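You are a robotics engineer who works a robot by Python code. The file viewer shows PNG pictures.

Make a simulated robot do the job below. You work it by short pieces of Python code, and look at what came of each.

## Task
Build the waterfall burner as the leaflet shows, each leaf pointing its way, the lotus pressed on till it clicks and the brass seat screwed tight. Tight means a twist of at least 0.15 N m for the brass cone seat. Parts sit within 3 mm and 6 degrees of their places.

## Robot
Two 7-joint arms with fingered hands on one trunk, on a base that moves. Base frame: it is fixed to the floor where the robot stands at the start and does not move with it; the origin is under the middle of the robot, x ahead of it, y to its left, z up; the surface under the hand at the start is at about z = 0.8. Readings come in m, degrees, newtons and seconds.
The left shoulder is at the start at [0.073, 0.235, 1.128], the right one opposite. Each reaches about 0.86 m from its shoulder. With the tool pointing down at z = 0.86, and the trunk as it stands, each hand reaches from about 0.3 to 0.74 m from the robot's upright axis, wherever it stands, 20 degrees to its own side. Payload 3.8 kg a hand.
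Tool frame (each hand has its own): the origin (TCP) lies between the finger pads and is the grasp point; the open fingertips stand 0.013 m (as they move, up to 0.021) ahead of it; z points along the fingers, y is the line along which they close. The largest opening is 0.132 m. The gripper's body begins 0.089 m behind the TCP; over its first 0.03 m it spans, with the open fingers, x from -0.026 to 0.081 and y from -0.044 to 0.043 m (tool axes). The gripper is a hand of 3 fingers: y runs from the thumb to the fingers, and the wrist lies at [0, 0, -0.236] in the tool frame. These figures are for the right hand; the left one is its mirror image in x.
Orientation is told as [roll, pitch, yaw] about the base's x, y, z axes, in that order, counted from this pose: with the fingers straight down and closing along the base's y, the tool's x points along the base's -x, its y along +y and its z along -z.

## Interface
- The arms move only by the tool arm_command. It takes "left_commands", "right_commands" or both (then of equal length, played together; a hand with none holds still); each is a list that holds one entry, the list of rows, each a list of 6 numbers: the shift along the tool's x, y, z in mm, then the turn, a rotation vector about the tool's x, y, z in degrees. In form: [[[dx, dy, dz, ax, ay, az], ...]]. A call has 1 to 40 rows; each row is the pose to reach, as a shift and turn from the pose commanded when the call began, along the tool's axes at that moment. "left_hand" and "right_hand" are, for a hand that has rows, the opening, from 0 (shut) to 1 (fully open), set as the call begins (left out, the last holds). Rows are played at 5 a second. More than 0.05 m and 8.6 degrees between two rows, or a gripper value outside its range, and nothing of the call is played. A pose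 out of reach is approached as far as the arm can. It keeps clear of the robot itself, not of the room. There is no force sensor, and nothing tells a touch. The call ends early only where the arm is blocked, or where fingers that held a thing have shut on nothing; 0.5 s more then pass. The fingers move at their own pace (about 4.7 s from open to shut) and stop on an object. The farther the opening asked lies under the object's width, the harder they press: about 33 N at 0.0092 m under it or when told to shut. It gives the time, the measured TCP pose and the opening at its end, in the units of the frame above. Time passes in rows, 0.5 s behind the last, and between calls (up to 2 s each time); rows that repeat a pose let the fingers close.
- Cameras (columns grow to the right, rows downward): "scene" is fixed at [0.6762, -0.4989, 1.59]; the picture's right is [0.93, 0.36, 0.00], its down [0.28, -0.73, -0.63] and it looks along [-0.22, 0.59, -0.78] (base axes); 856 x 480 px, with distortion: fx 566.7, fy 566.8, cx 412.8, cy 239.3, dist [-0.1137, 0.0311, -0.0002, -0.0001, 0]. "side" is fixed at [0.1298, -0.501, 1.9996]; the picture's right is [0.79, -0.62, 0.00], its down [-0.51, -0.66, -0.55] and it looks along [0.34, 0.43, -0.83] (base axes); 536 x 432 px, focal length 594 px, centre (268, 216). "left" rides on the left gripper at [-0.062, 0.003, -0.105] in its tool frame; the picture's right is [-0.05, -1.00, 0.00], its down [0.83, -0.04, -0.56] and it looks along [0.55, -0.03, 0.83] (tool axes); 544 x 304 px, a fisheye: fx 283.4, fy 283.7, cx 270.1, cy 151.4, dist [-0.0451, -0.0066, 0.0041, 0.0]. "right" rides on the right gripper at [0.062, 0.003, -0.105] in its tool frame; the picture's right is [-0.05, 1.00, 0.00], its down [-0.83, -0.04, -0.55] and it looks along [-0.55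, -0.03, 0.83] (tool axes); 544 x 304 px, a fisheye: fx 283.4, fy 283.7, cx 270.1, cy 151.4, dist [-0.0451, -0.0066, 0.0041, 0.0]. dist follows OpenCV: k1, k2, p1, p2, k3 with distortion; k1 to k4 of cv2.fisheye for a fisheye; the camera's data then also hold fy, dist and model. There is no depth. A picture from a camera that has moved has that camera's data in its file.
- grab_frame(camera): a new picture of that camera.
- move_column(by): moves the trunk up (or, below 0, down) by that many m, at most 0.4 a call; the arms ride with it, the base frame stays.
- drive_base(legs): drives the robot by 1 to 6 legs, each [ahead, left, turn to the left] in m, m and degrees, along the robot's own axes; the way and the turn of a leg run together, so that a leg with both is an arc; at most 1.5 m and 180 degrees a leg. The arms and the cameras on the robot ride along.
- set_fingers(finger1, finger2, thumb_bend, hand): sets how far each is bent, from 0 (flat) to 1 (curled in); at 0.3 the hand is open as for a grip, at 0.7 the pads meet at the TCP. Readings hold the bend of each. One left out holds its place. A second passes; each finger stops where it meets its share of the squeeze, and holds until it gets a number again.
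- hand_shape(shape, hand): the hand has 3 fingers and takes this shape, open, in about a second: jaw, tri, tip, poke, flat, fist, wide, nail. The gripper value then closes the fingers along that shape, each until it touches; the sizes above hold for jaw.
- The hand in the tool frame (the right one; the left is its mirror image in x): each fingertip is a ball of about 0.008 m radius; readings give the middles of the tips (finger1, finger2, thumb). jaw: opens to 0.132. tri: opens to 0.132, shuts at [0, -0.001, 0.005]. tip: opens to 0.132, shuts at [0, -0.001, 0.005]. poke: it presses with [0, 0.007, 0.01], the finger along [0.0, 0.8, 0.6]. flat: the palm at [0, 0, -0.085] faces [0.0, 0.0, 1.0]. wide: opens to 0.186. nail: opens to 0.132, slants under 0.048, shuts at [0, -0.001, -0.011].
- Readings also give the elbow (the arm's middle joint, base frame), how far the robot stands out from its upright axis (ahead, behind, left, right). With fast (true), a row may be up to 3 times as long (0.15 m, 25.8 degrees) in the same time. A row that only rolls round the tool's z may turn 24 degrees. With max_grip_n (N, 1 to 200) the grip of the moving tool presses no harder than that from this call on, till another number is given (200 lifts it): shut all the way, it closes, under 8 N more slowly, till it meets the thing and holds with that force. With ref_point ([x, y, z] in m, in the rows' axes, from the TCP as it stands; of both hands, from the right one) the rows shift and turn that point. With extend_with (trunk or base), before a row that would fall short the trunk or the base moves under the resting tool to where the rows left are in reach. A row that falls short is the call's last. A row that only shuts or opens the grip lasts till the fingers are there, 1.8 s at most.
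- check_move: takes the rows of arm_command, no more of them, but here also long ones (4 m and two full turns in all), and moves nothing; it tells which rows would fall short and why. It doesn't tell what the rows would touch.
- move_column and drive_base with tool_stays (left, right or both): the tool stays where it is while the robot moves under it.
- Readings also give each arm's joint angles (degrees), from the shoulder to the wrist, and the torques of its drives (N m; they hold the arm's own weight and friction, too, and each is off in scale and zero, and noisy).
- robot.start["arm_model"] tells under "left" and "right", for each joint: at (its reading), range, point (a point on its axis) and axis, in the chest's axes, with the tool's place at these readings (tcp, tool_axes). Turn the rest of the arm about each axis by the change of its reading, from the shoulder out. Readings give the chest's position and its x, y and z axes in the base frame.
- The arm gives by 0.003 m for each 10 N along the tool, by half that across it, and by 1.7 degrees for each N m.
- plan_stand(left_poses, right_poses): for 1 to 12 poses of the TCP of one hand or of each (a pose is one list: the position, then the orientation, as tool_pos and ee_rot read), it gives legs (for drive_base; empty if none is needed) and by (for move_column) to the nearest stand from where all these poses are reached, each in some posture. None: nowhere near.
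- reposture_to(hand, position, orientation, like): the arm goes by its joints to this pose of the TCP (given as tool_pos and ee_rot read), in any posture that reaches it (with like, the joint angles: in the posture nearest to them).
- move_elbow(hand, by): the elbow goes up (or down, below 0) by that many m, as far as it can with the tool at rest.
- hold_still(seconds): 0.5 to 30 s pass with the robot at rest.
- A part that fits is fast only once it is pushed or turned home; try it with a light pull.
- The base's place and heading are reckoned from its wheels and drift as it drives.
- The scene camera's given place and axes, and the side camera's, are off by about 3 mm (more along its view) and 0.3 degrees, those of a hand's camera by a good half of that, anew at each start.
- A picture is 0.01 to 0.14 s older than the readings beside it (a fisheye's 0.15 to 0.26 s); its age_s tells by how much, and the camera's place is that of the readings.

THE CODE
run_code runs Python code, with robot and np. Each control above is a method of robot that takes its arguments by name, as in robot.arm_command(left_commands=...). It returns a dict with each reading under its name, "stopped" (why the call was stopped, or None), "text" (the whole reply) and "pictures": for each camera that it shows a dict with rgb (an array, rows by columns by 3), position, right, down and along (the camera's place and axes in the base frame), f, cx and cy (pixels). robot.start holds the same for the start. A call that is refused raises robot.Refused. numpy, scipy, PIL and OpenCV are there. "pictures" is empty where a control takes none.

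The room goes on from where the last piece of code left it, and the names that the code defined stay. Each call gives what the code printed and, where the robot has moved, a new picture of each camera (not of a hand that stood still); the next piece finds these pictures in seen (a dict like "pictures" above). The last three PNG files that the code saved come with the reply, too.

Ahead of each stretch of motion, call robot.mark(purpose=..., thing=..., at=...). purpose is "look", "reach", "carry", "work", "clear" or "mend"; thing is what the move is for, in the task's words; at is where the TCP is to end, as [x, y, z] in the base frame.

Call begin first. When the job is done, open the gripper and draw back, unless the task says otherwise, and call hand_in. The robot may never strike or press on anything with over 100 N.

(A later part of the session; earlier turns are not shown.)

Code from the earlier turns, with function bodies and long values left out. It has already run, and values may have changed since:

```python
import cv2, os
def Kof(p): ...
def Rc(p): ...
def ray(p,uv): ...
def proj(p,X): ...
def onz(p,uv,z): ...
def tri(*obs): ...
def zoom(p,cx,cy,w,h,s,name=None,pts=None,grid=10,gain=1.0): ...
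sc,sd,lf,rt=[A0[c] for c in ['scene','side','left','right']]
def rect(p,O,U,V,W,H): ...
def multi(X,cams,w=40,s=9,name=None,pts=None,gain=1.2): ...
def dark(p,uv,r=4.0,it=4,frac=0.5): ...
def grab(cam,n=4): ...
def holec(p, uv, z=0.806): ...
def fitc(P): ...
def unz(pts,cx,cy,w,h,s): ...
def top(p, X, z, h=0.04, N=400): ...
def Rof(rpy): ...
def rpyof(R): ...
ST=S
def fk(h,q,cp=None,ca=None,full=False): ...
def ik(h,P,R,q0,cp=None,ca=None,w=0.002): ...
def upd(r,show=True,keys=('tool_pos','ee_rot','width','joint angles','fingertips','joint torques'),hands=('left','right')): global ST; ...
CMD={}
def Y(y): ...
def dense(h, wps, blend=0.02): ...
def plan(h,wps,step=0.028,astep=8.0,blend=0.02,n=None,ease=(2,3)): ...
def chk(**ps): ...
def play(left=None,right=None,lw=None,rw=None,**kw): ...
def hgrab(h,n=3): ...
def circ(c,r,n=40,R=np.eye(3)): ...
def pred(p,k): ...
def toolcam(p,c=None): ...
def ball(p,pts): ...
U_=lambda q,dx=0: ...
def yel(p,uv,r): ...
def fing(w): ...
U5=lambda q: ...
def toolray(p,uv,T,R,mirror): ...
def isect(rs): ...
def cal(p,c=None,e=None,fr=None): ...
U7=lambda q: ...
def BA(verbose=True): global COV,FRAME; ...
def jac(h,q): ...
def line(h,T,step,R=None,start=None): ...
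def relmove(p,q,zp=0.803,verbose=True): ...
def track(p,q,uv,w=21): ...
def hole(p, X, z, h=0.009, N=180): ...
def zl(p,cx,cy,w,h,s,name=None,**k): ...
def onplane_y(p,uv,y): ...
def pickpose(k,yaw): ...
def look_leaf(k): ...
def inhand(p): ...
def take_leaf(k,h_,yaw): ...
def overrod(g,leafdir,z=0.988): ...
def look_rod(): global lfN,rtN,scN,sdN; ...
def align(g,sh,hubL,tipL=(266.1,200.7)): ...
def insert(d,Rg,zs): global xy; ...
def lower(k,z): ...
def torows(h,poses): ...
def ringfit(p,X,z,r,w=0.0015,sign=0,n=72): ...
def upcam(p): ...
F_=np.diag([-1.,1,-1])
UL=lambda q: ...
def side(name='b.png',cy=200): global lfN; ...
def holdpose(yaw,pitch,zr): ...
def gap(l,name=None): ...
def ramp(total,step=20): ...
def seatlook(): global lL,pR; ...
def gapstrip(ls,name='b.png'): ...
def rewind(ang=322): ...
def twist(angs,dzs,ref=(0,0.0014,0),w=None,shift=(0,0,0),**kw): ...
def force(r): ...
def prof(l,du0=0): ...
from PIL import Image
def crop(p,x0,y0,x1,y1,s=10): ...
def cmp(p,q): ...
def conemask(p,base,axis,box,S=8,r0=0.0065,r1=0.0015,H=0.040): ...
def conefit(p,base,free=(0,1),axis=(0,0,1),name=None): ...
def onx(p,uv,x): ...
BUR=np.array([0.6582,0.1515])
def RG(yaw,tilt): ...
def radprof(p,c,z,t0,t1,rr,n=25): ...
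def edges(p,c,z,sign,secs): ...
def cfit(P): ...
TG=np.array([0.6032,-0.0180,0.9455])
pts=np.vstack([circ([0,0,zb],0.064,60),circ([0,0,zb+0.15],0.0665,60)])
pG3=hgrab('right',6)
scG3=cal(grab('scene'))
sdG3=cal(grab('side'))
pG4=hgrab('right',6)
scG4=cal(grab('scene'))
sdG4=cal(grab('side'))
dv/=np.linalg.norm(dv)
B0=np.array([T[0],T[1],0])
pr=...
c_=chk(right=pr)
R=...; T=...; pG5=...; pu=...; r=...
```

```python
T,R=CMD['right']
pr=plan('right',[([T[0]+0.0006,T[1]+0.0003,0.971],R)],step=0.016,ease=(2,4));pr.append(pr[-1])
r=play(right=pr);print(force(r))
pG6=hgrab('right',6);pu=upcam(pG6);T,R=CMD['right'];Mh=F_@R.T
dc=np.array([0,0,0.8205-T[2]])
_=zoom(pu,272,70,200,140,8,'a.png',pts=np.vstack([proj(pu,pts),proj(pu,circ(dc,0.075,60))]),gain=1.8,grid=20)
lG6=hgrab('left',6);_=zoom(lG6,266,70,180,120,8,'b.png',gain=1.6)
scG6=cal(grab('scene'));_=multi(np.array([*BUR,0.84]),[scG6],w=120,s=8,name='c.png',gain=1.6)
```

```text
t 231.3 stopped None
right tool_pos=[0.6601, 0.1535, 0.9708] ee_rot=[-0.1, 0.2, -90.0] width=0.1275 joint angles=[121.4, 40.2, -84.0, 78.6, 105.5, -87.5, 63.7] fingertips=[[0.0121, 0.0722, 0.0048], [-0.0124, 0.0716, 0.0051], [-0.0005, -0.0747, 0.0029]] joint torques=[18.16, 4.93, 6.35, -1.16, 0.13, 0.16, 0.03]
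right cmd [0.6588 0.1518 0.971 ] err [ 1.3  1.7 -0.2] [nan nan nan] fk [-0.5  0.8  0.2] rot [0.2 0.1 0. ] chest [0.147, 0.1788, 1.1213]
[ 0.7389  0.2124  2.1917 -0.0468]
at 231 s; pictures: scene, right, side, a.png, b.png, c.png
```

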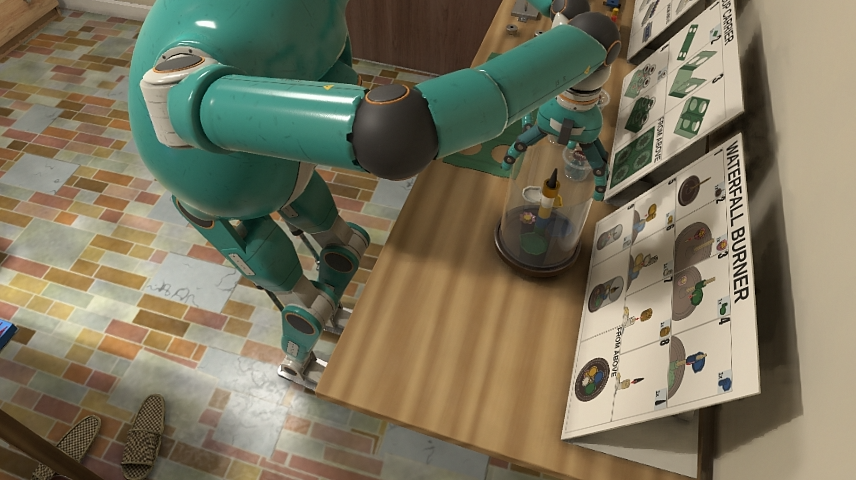

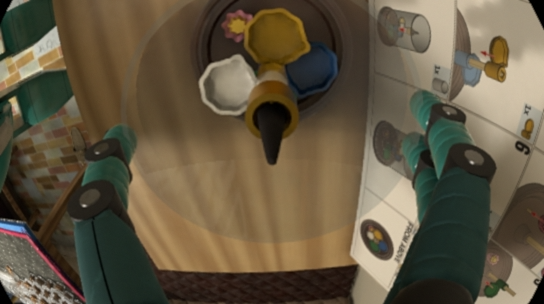

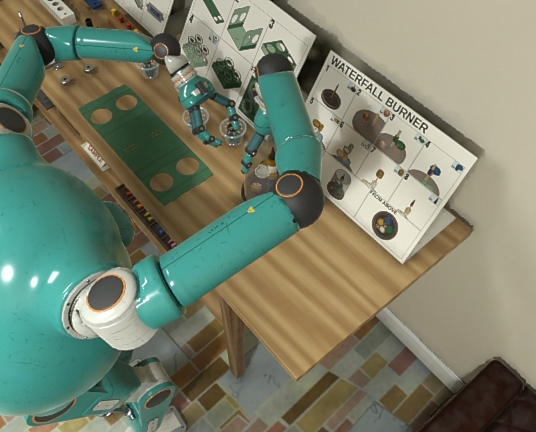

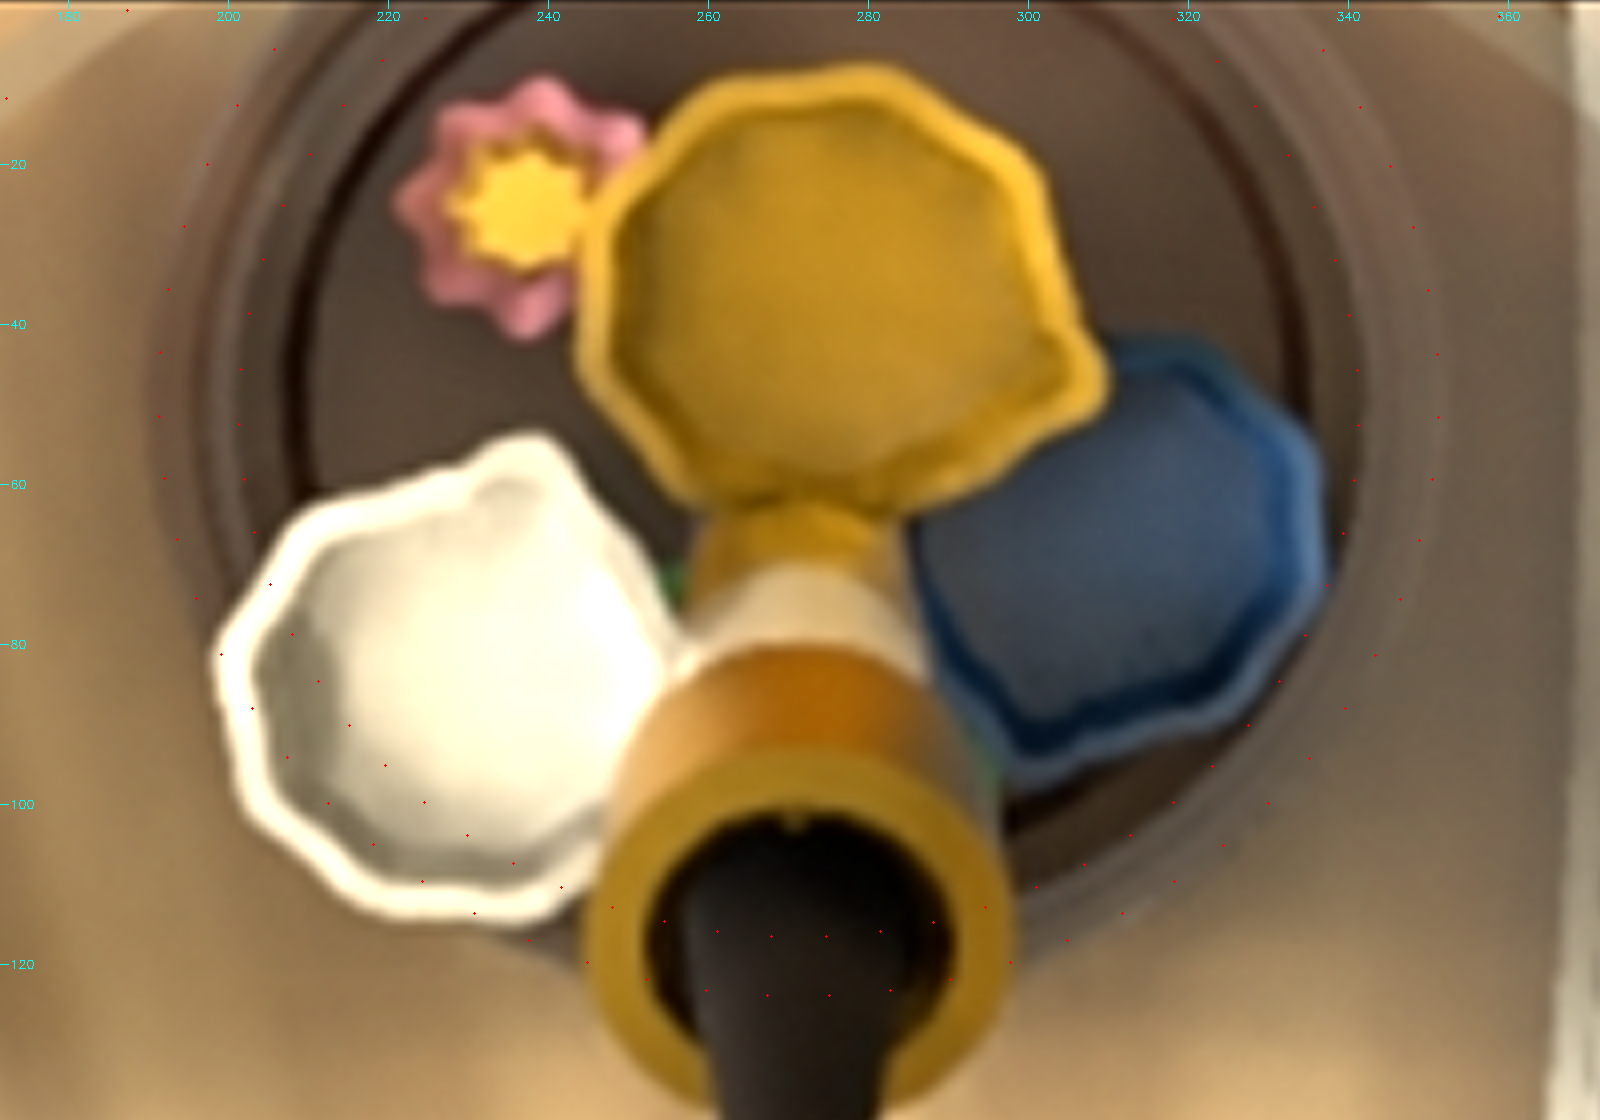

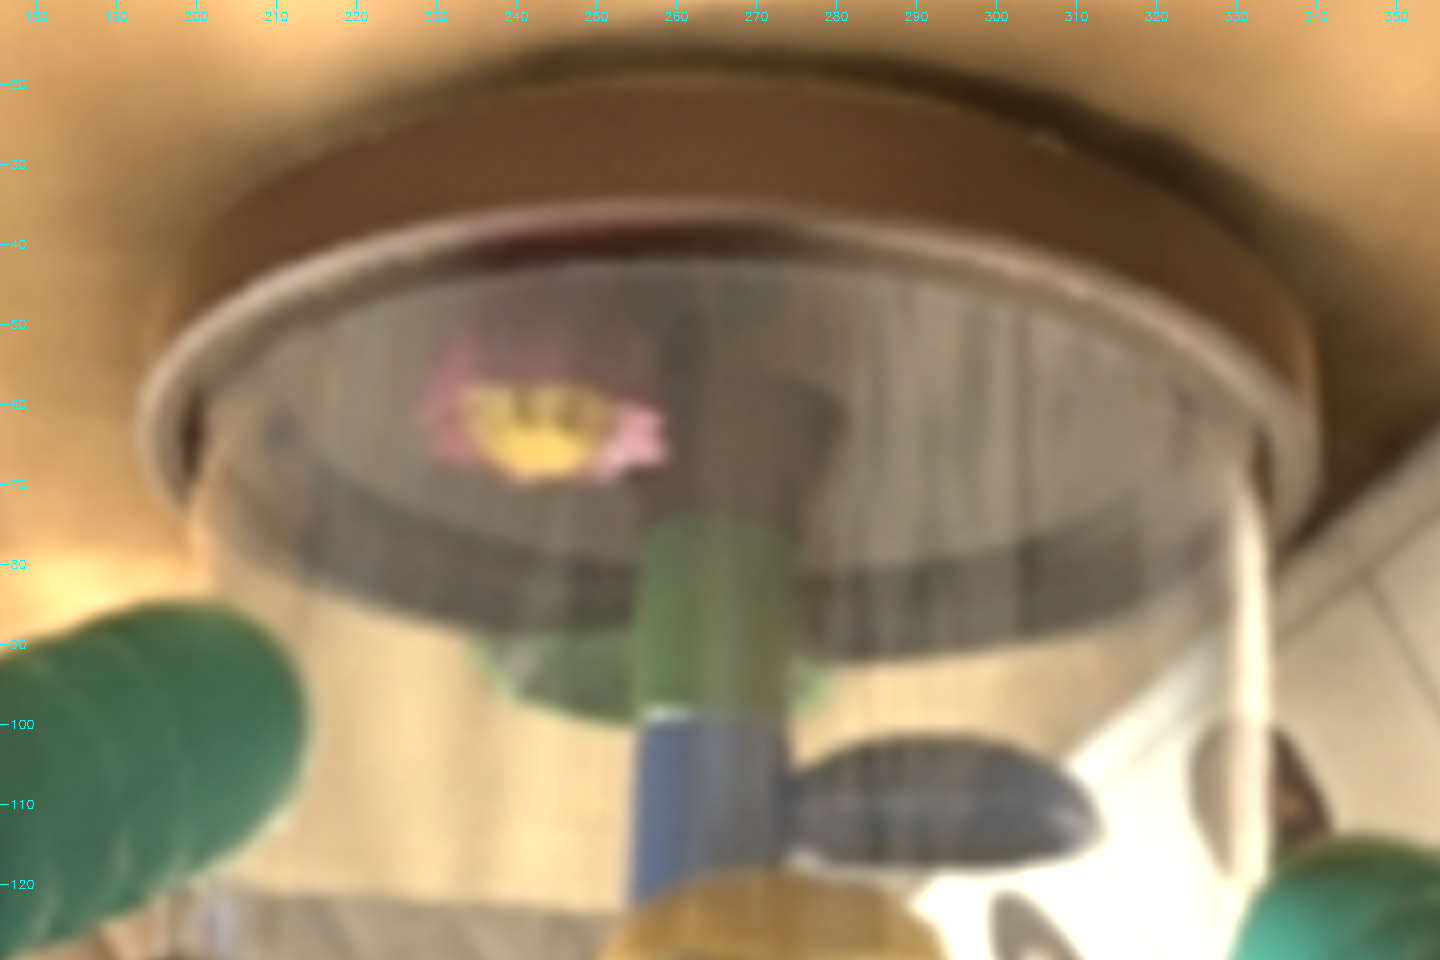

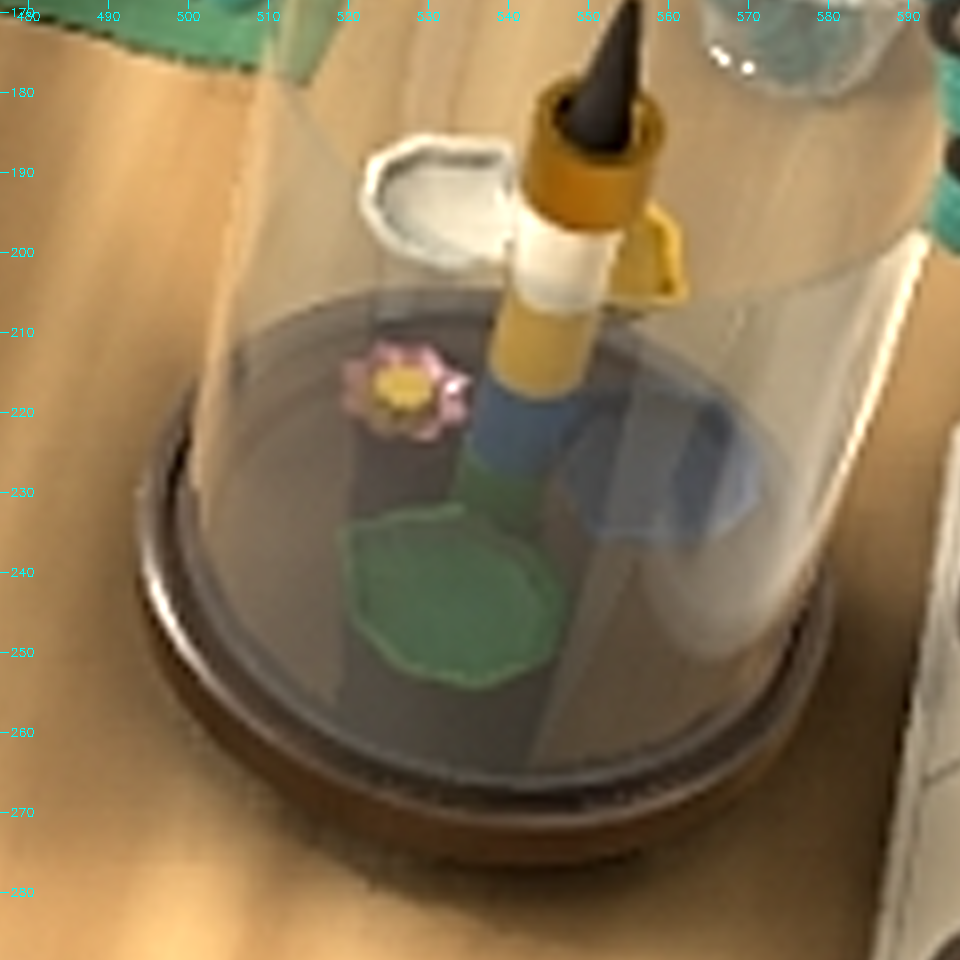

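```python
T,R=CMD['right'];T2=T+[-0.0003,0.0006,0]
r=play(right=[(T2-[0,0,z],R) for z in (0.002,0.005,0.008,0.0102,0.0118,0.0122)]);print(force(r))
pG7=hgrab('right',6);pu=upcam(pG7);T,R=CMD['right']
dc=np.array([0,0,0.8205-T[2]])
_=zoom(pu,272,70,200,140,8,'a.png',pts=np.vstack([proj(pu,pts),proj(pu,circ(dc,0.076,60))]),gain=1.8,grid=20)
lG7=hgrab('left',6);_=zoom(lG7,266,130,200,240,4,'b.png',gain=1.3)
scG7=cal(grab('scene'));_=multi(np.array([*BUR,0.89]),[scG6,scG7],w=150,s=6,name='c.png',gain=1.4)
```

```text
t 232.5 stopped None
right tool_pos=[0.6594, 0.1525, 0.962] ee_rot=[-0.1, 0.2, -90.0] width=0.1275 joint angles=[120.5, 40.1, -84.2, 79.0, 104.7, -86.7, 64.0] fingertips=[[0.0121, 0.0722, 0.0048], [-0.0115, 0.073, 0.005], [-0.0005, -0.0747, 0.0029]] joint torques=[14.95, 3.1, 4.71, -1.06, 0.16, 0.13, -0.17]
right cmd [0.6585 0.1524 0.9588] err [0.9 0.1 3.2] [nan nan nan] fk [ 0.3 -0.2  2.9] rot [0.2 0.1 0. ] chest [0.1465, 0.1787, 1.1214]
[ 0.578   0.2833 -4.2428  0.1488]
at 233 s; pictures: scene, right, side, a.png, b.png, c.png
```

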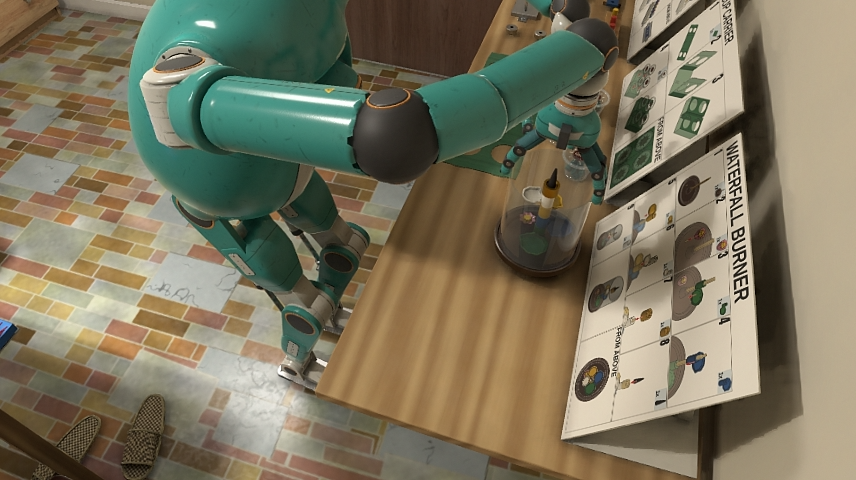

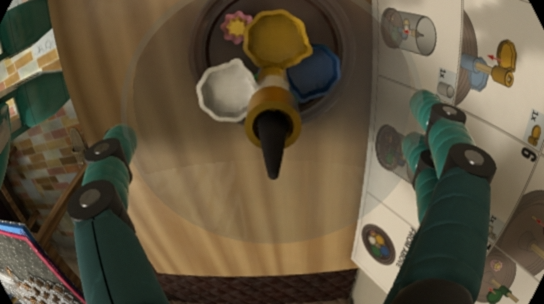

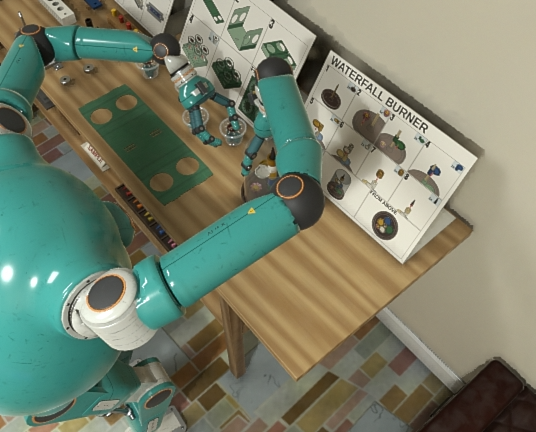

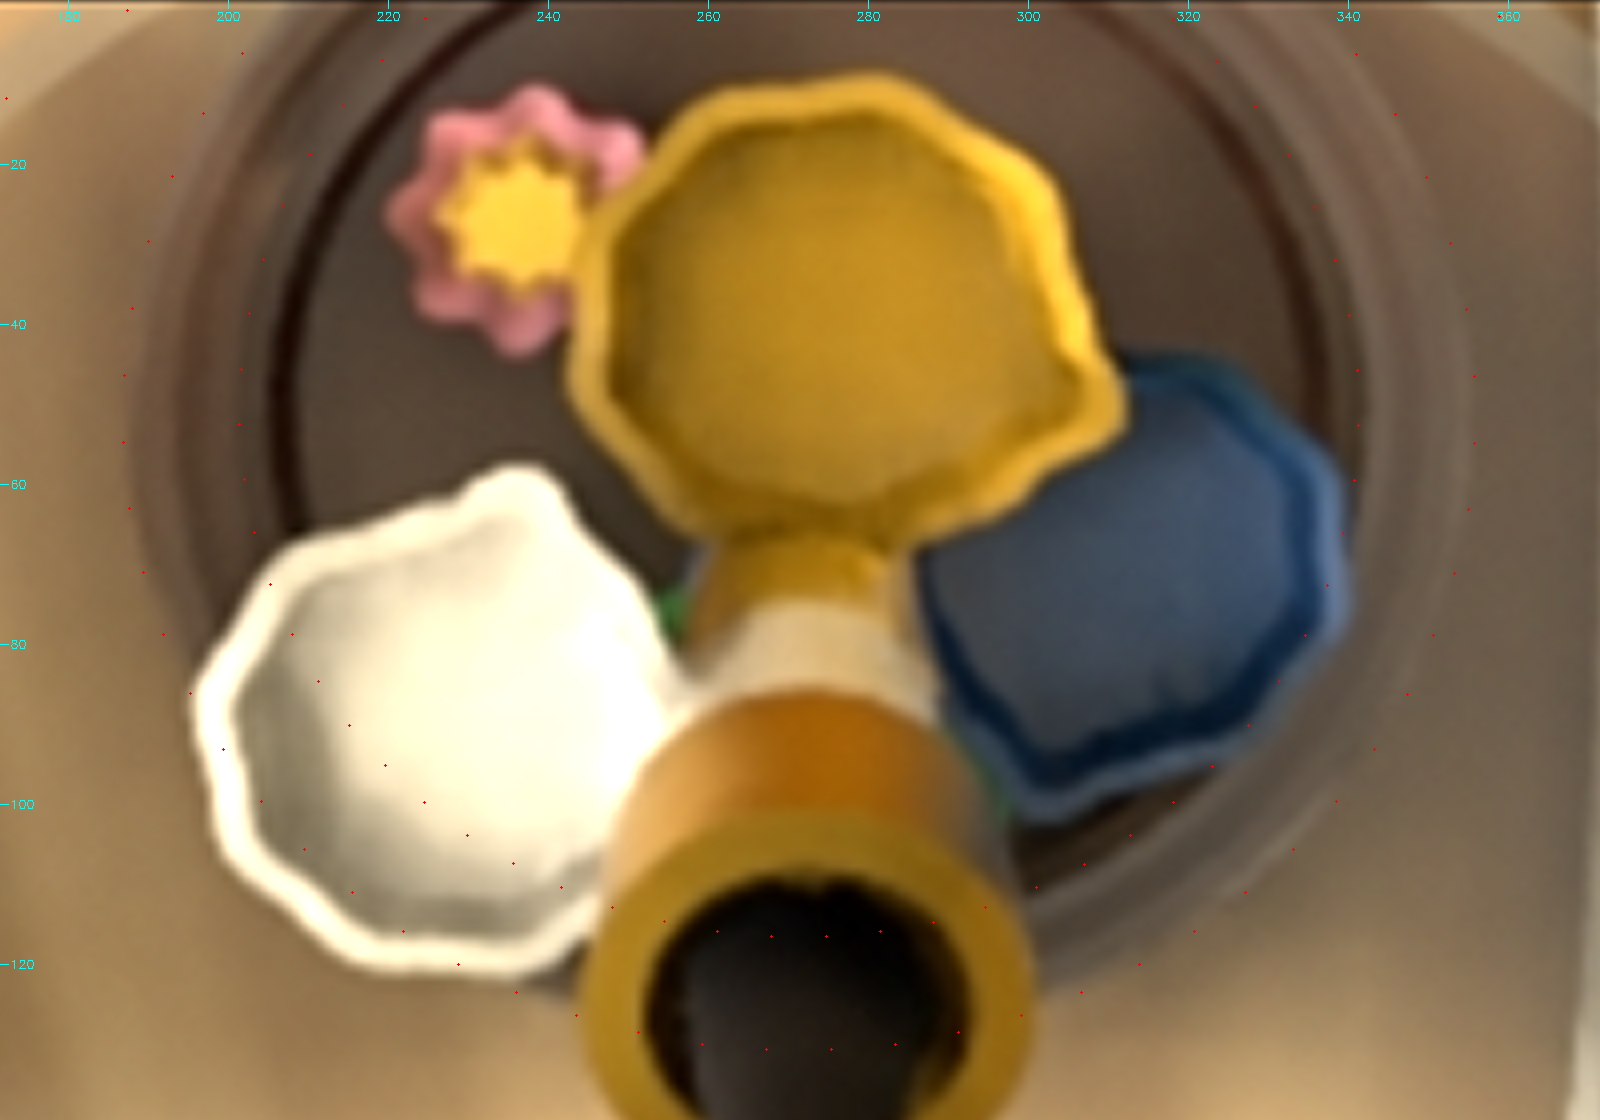

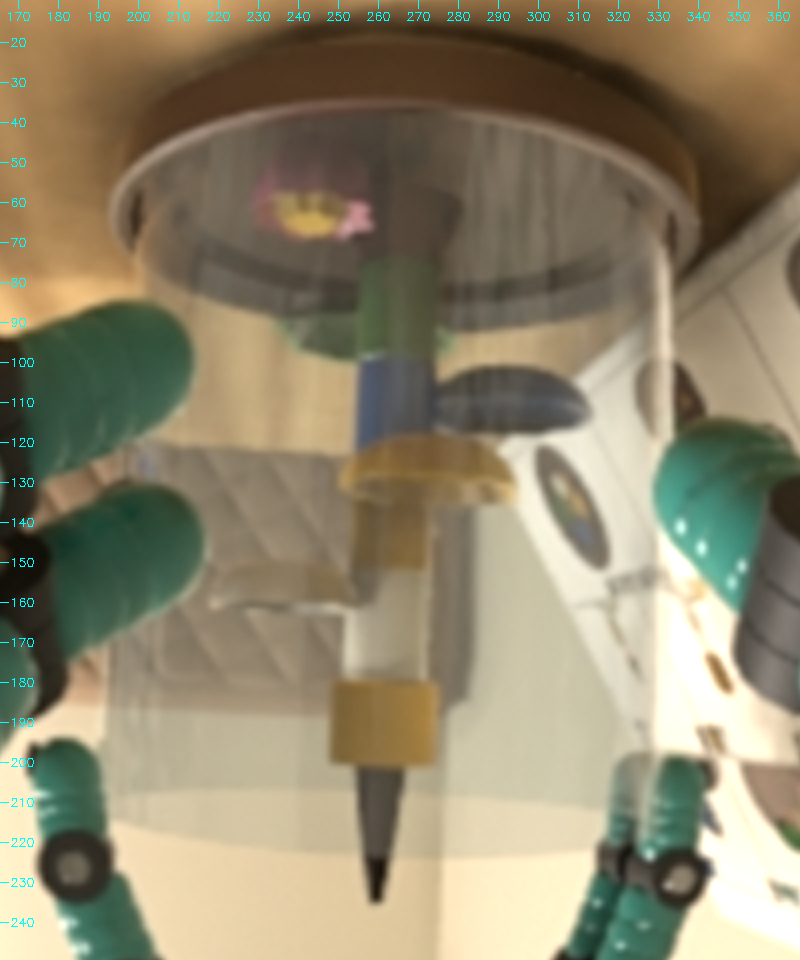

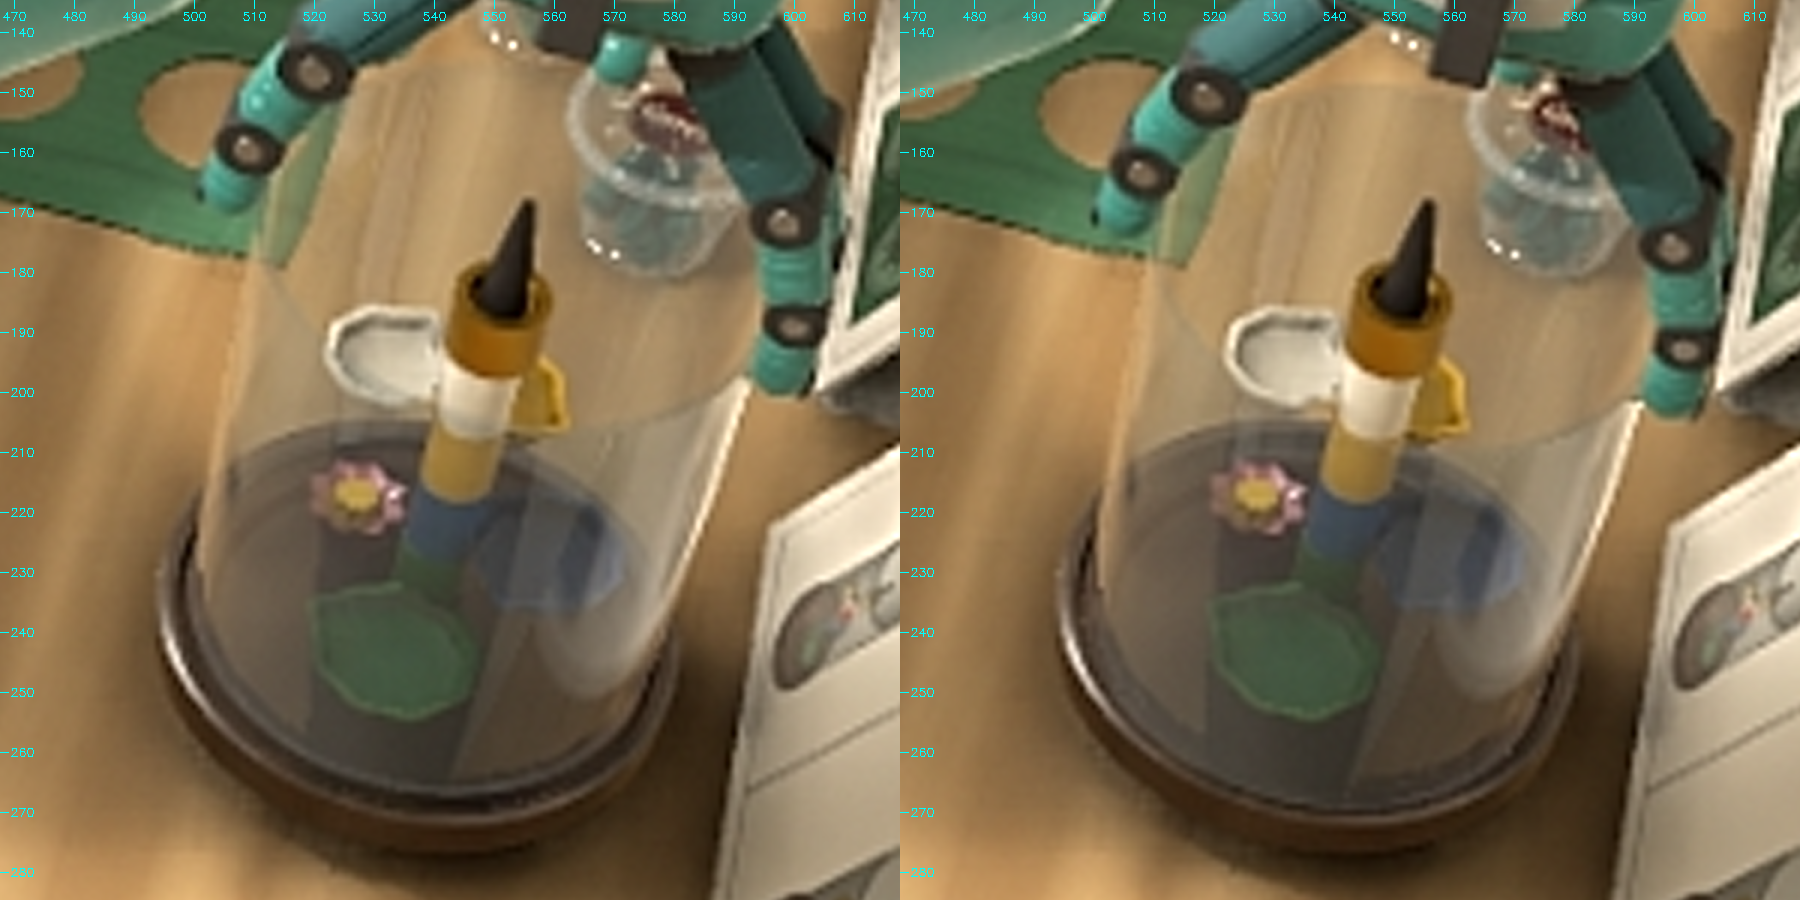

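```python
T,R=CMD['right'];END=[0.56,0.0,1.08]
robot.mark(purpose='clear',thing='glass tube',at=END)
T1=T+[0,0,0.002]
keep=CMD['right'];CMD['right']=[T1,R]
tail=plan('right',[(T1+[0,0,0.085],R),(END,R)],step=0.026,blend=0.025,ease=(3,3));CMD['right']=keep
pr=[(T+[0,0,0.0012],R),(T1,R),(T1,R)]+tail
TL,RL=CMD['left']
pl=[(TL,RL)]*3+plan('left',[([0.58,0.37,0.99],RL)],n=len(tail))
c_=chk(right=pr,left=pl);print(np.array([p for p,_ in pr]))
if 'every row is in reach' in c_['text']:
    r=play(right=pr,left=pl,rw=1.0,lw=1.0)
    lE_=hgrab('left',8);scE=cal(grab('scene',8));sdE=cal(grab('side',8))
    _=multi(np.array([*BUR,0.895]),[scE,sdE],w=140,s=6,name='a.png',gain=1.4)
    q=proj(cal(lE_),np.array([*BUR,0.895]));Image.fromarray(zoom(lE_,q[0],q[1],170,200,5,grid=0,gain=1.3)[::-1,::-1]).save('b.png')
    Image.fromarray(np.rot90(zoom(scE,665,290,220,320,5,grid=0),1)).save('c.png')
```

```text
{'right': 17, 'left': 17} every row is in reach
left fingertips at the last pose, as now bent (base frame): [[0.547, 0.367, 0.977], [0.55, 0.352, 0.995], [0.614, 0.372, 0.987]]
right fingertips at the last pose, as now bent (base frame): [[0.633, 0.013, 1.076], [0.634, -0.011, 1.076], [0.486, 0.001, 1.078]]
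[[0.6585 0.1524 0.96  ]
 [0.6585 0.1524 0.9608]
 [0.6585 0.1524 0.9608]
 [0.6585 0.1524 0.9668]
 [0.6585 0.1524 0.9788]
 [0.6585 0.1524 0.9967]
 [0.6584 0.1523 1.0207]
 [0.6551 0.1472 1.0431]
 [0.643  0.1285 1.0511]
 [0.6303 0.1087 1.0556]
 [0.6175 0.0889 1.06  ]
 [0.6047 0.0692 1.0645]
 [0.5919 0.0494 1.0689]
 [0.5792 0.0296 1.0733]
 [0.5696 0.0148 1.0767]
 [0.5632 0.0049 1.0789]
 [0.56   0.     1.08  ]]
t 236.4 stopped None
left tool_pos=[0.581, 0.3691, 0.989] ee_rot=[-0.3, 49.9, 99.9] width=0.1312 joint angles=[59.5, 90.9, -32.8, 114.4, -50.0, 54.6, 39.2] fingertips=[[-0.012, 0.0735, 0.0047], [0.0115, 0.0742, 0.0045], [0.0007, -0.0745, 0.0039]] joint torques=[7.58, 10.42, 5.43, -1.26, 0.4, -0.63, 0.01]
right tool_pos=[0.561, 0.0012, 1.0801] ee_rot=[-0.1, 0.2, -90.0] width=0.1852 joint angles=[127.5, 72.5, -76.9, 107.3, 116.0, -97.8, 64.9] fingertips=[[0.0119, 0.1032, -0.0128], [-0.0124, 0.1007, -0.0118], [0.0, -0.1015, -0.0145]] joint torques=[12.86, 1.37, 5.56, -1.3, 0.3, -0.06, 0.13]
left cmd [0.58 0.37 0.99] err [ 1.  -0.9 -1. ] [nan nan nan] fk [-1.  -1.5  0.8] rot [ 0.13 -0.17  0.13] chest [0.1466, 0.1773, 1.1196]
right cmd [0.56 0.   1.08] err [1.  1.2 0.1] [nan nan nan] fk [-0.2  0.6  1.6] rot [0.2 0.1 0. ] chest [0.1466, 0.1773, 1.1196]
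at 236 s; pictures: scene, right, left, side, a.png, b.png, c.png
```

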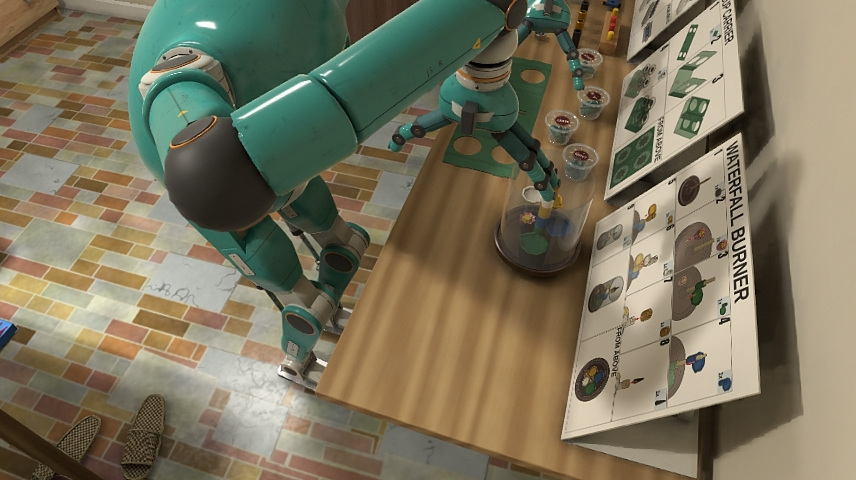

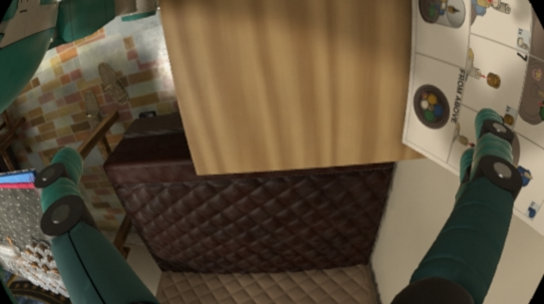

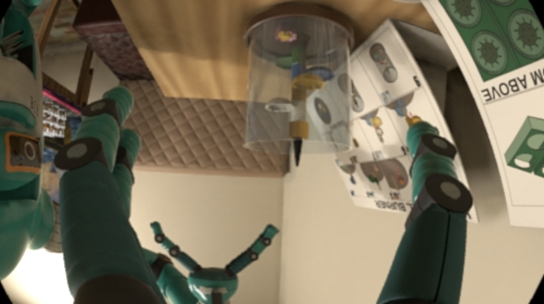

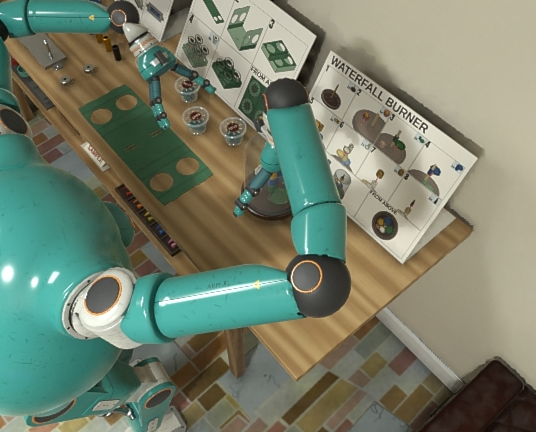

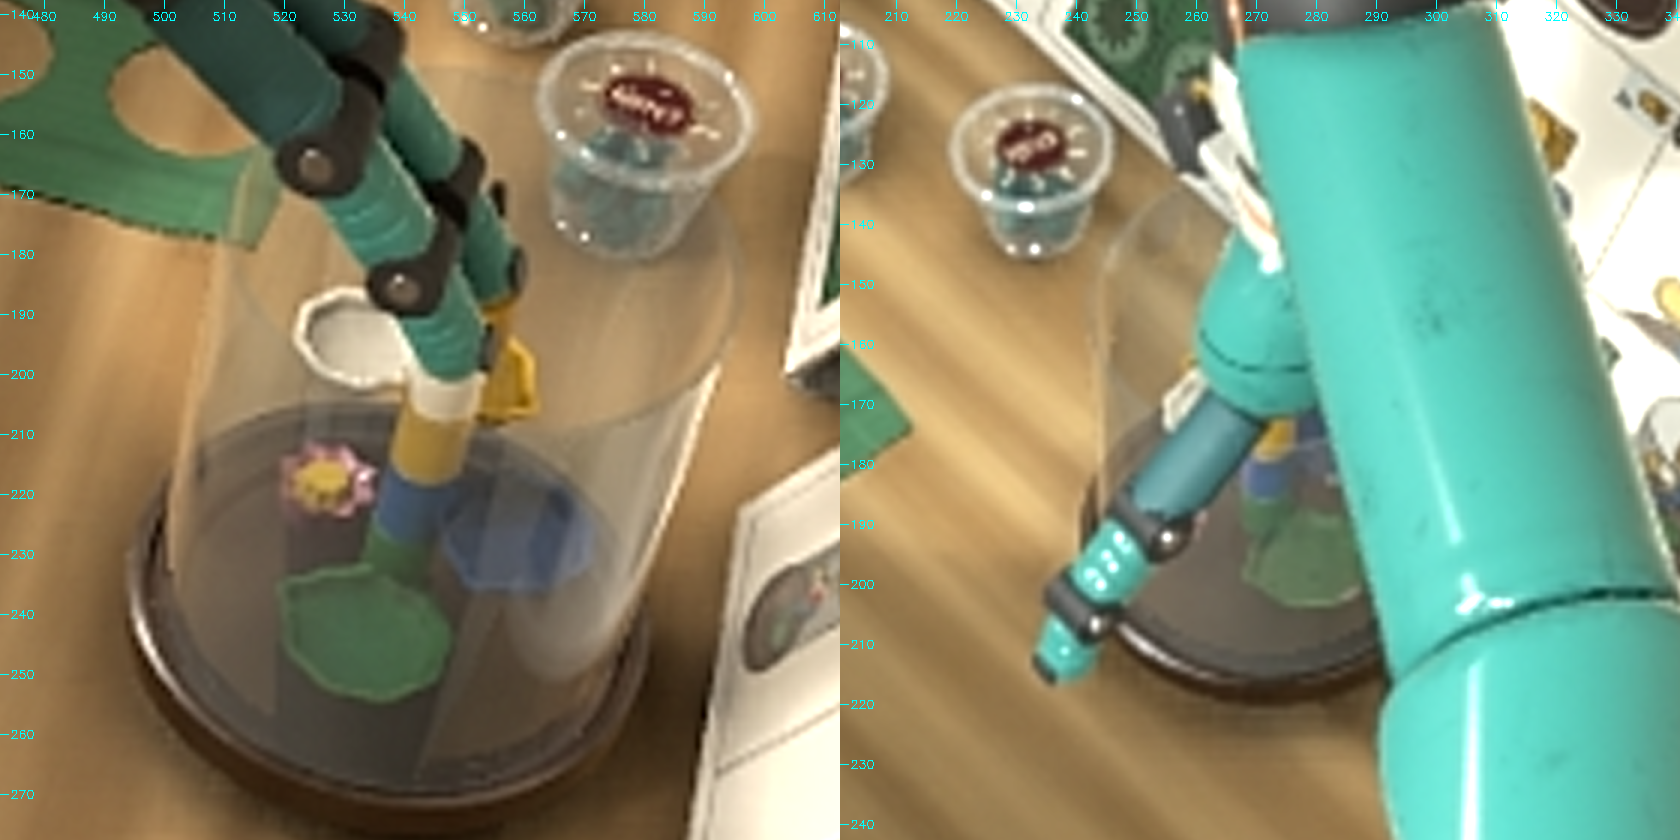

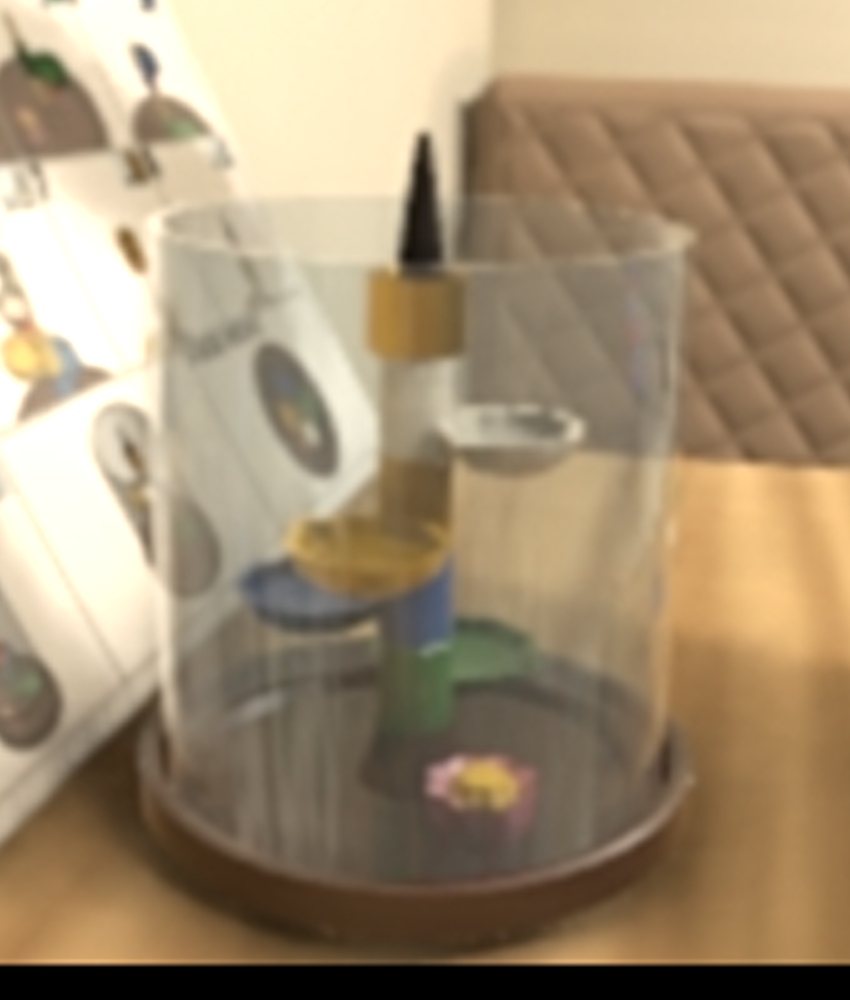

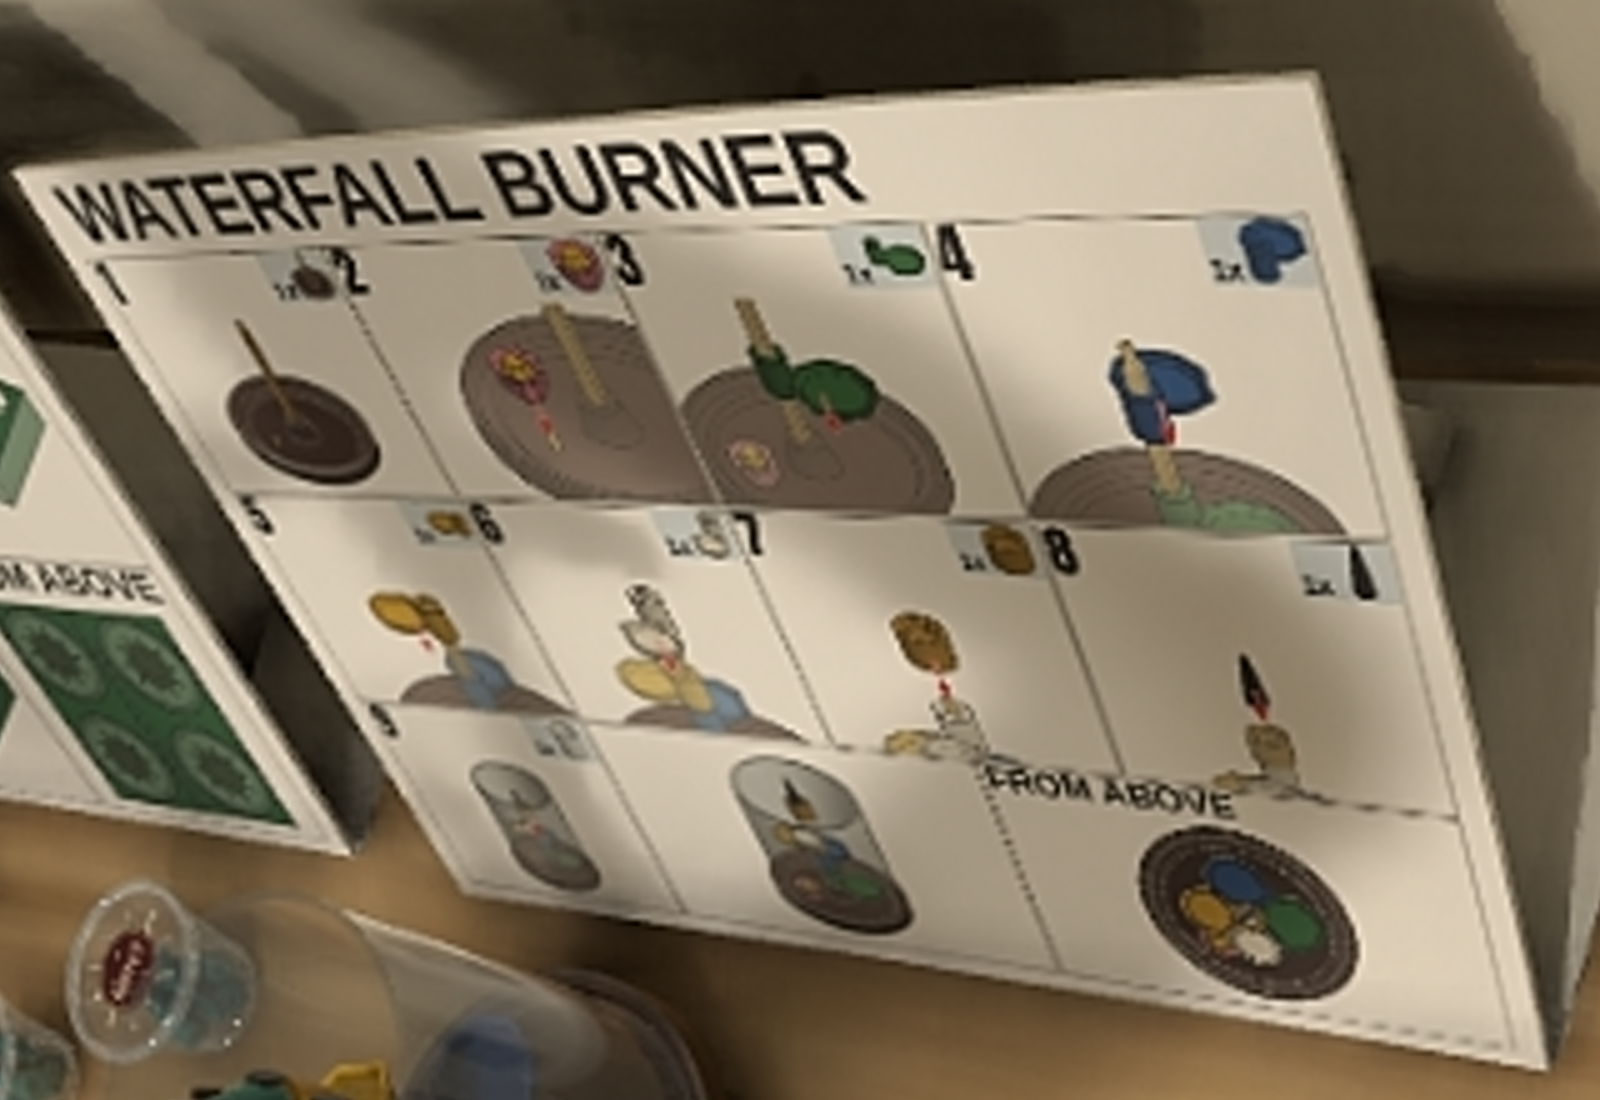

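```python
pu=upcam(pG6);Tz=0.971
s=ringfit(pu,onz(pu,(271,117),0.9525-Tz),0.9525-Tz,0.013,sign=0);print('seat',s)
print('cone tip - seat (mm)',((onz(pu,(272.6,161.5),0.9525+0.0345-Tz)-s[0])*1000).round(1))
def rect(p,c,z,half=0.062,n=400):
    g=np.linspace(-half,half,n);X,Yy=np.meshgrid(g,g,indexing='ij');q=proj(p,np.c_[X.ravel()+c[0],Yy.ravel()+c[1],np.full(n*n,z)]).astype(np.float32).reshape(n,n,2)
    im=np.clip(cv2.remap(p['rgb'].astype(np.float32),q[...,0],q[...,1],cv2.INTER_CUBIC)*1.5,0,255).astype(np.uint8)
    for a in range(0,360,45):
        t=np.radians(a-5);cv2.line(im,(n//2,n//2),(int(n/2+n*np.cos(t)),int(n/2-n*np.sin(t))),(0,255,255),1)
    return im
p5=upcam(pG5);s5=ringfit(p5,onz(p5,(271.8,54),0.9525-1.095),0.9525-1.095,0.013,sign=0)
row=[rect(pu,s[0],z-Tz) for z in(0.9145,0.890,0.866)]+[rect(p5,s5[0],0.842-1.095)]
row2=[rect(pu,s[0],0.828-Tz),zoom(pu,272,135,80,80,5,gain=1.6),np.zeros((400,400,3),np.uint8),np.zeros((400,400,3),np.uint8)]
Image.fromarray(np.vstack([np.hstack(row),np.hstack(row2)])).save('a.png')
Image.fromarray(np.hstack([zoom(sc,600,150,340,300,2,grid=0),zoom(scE,600,150,340,300,2,grid=0)])).save('b.png')
Image.fromarray(np.hstack([zoom(sd,150,130,300,260,2,grid=0),zoom(sdE,150,130,300,260,2,grid=0)])).save('c.png')
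```

```text
seat (array([ 0.0002, -0.0006, -0.0185]), np.float64(0.01314), np.float64(0.11))
cone tip - seat (mm) [ 1.2  0.3 34.5]
at 236 s; pictures: a.png, b.png, c.png
```

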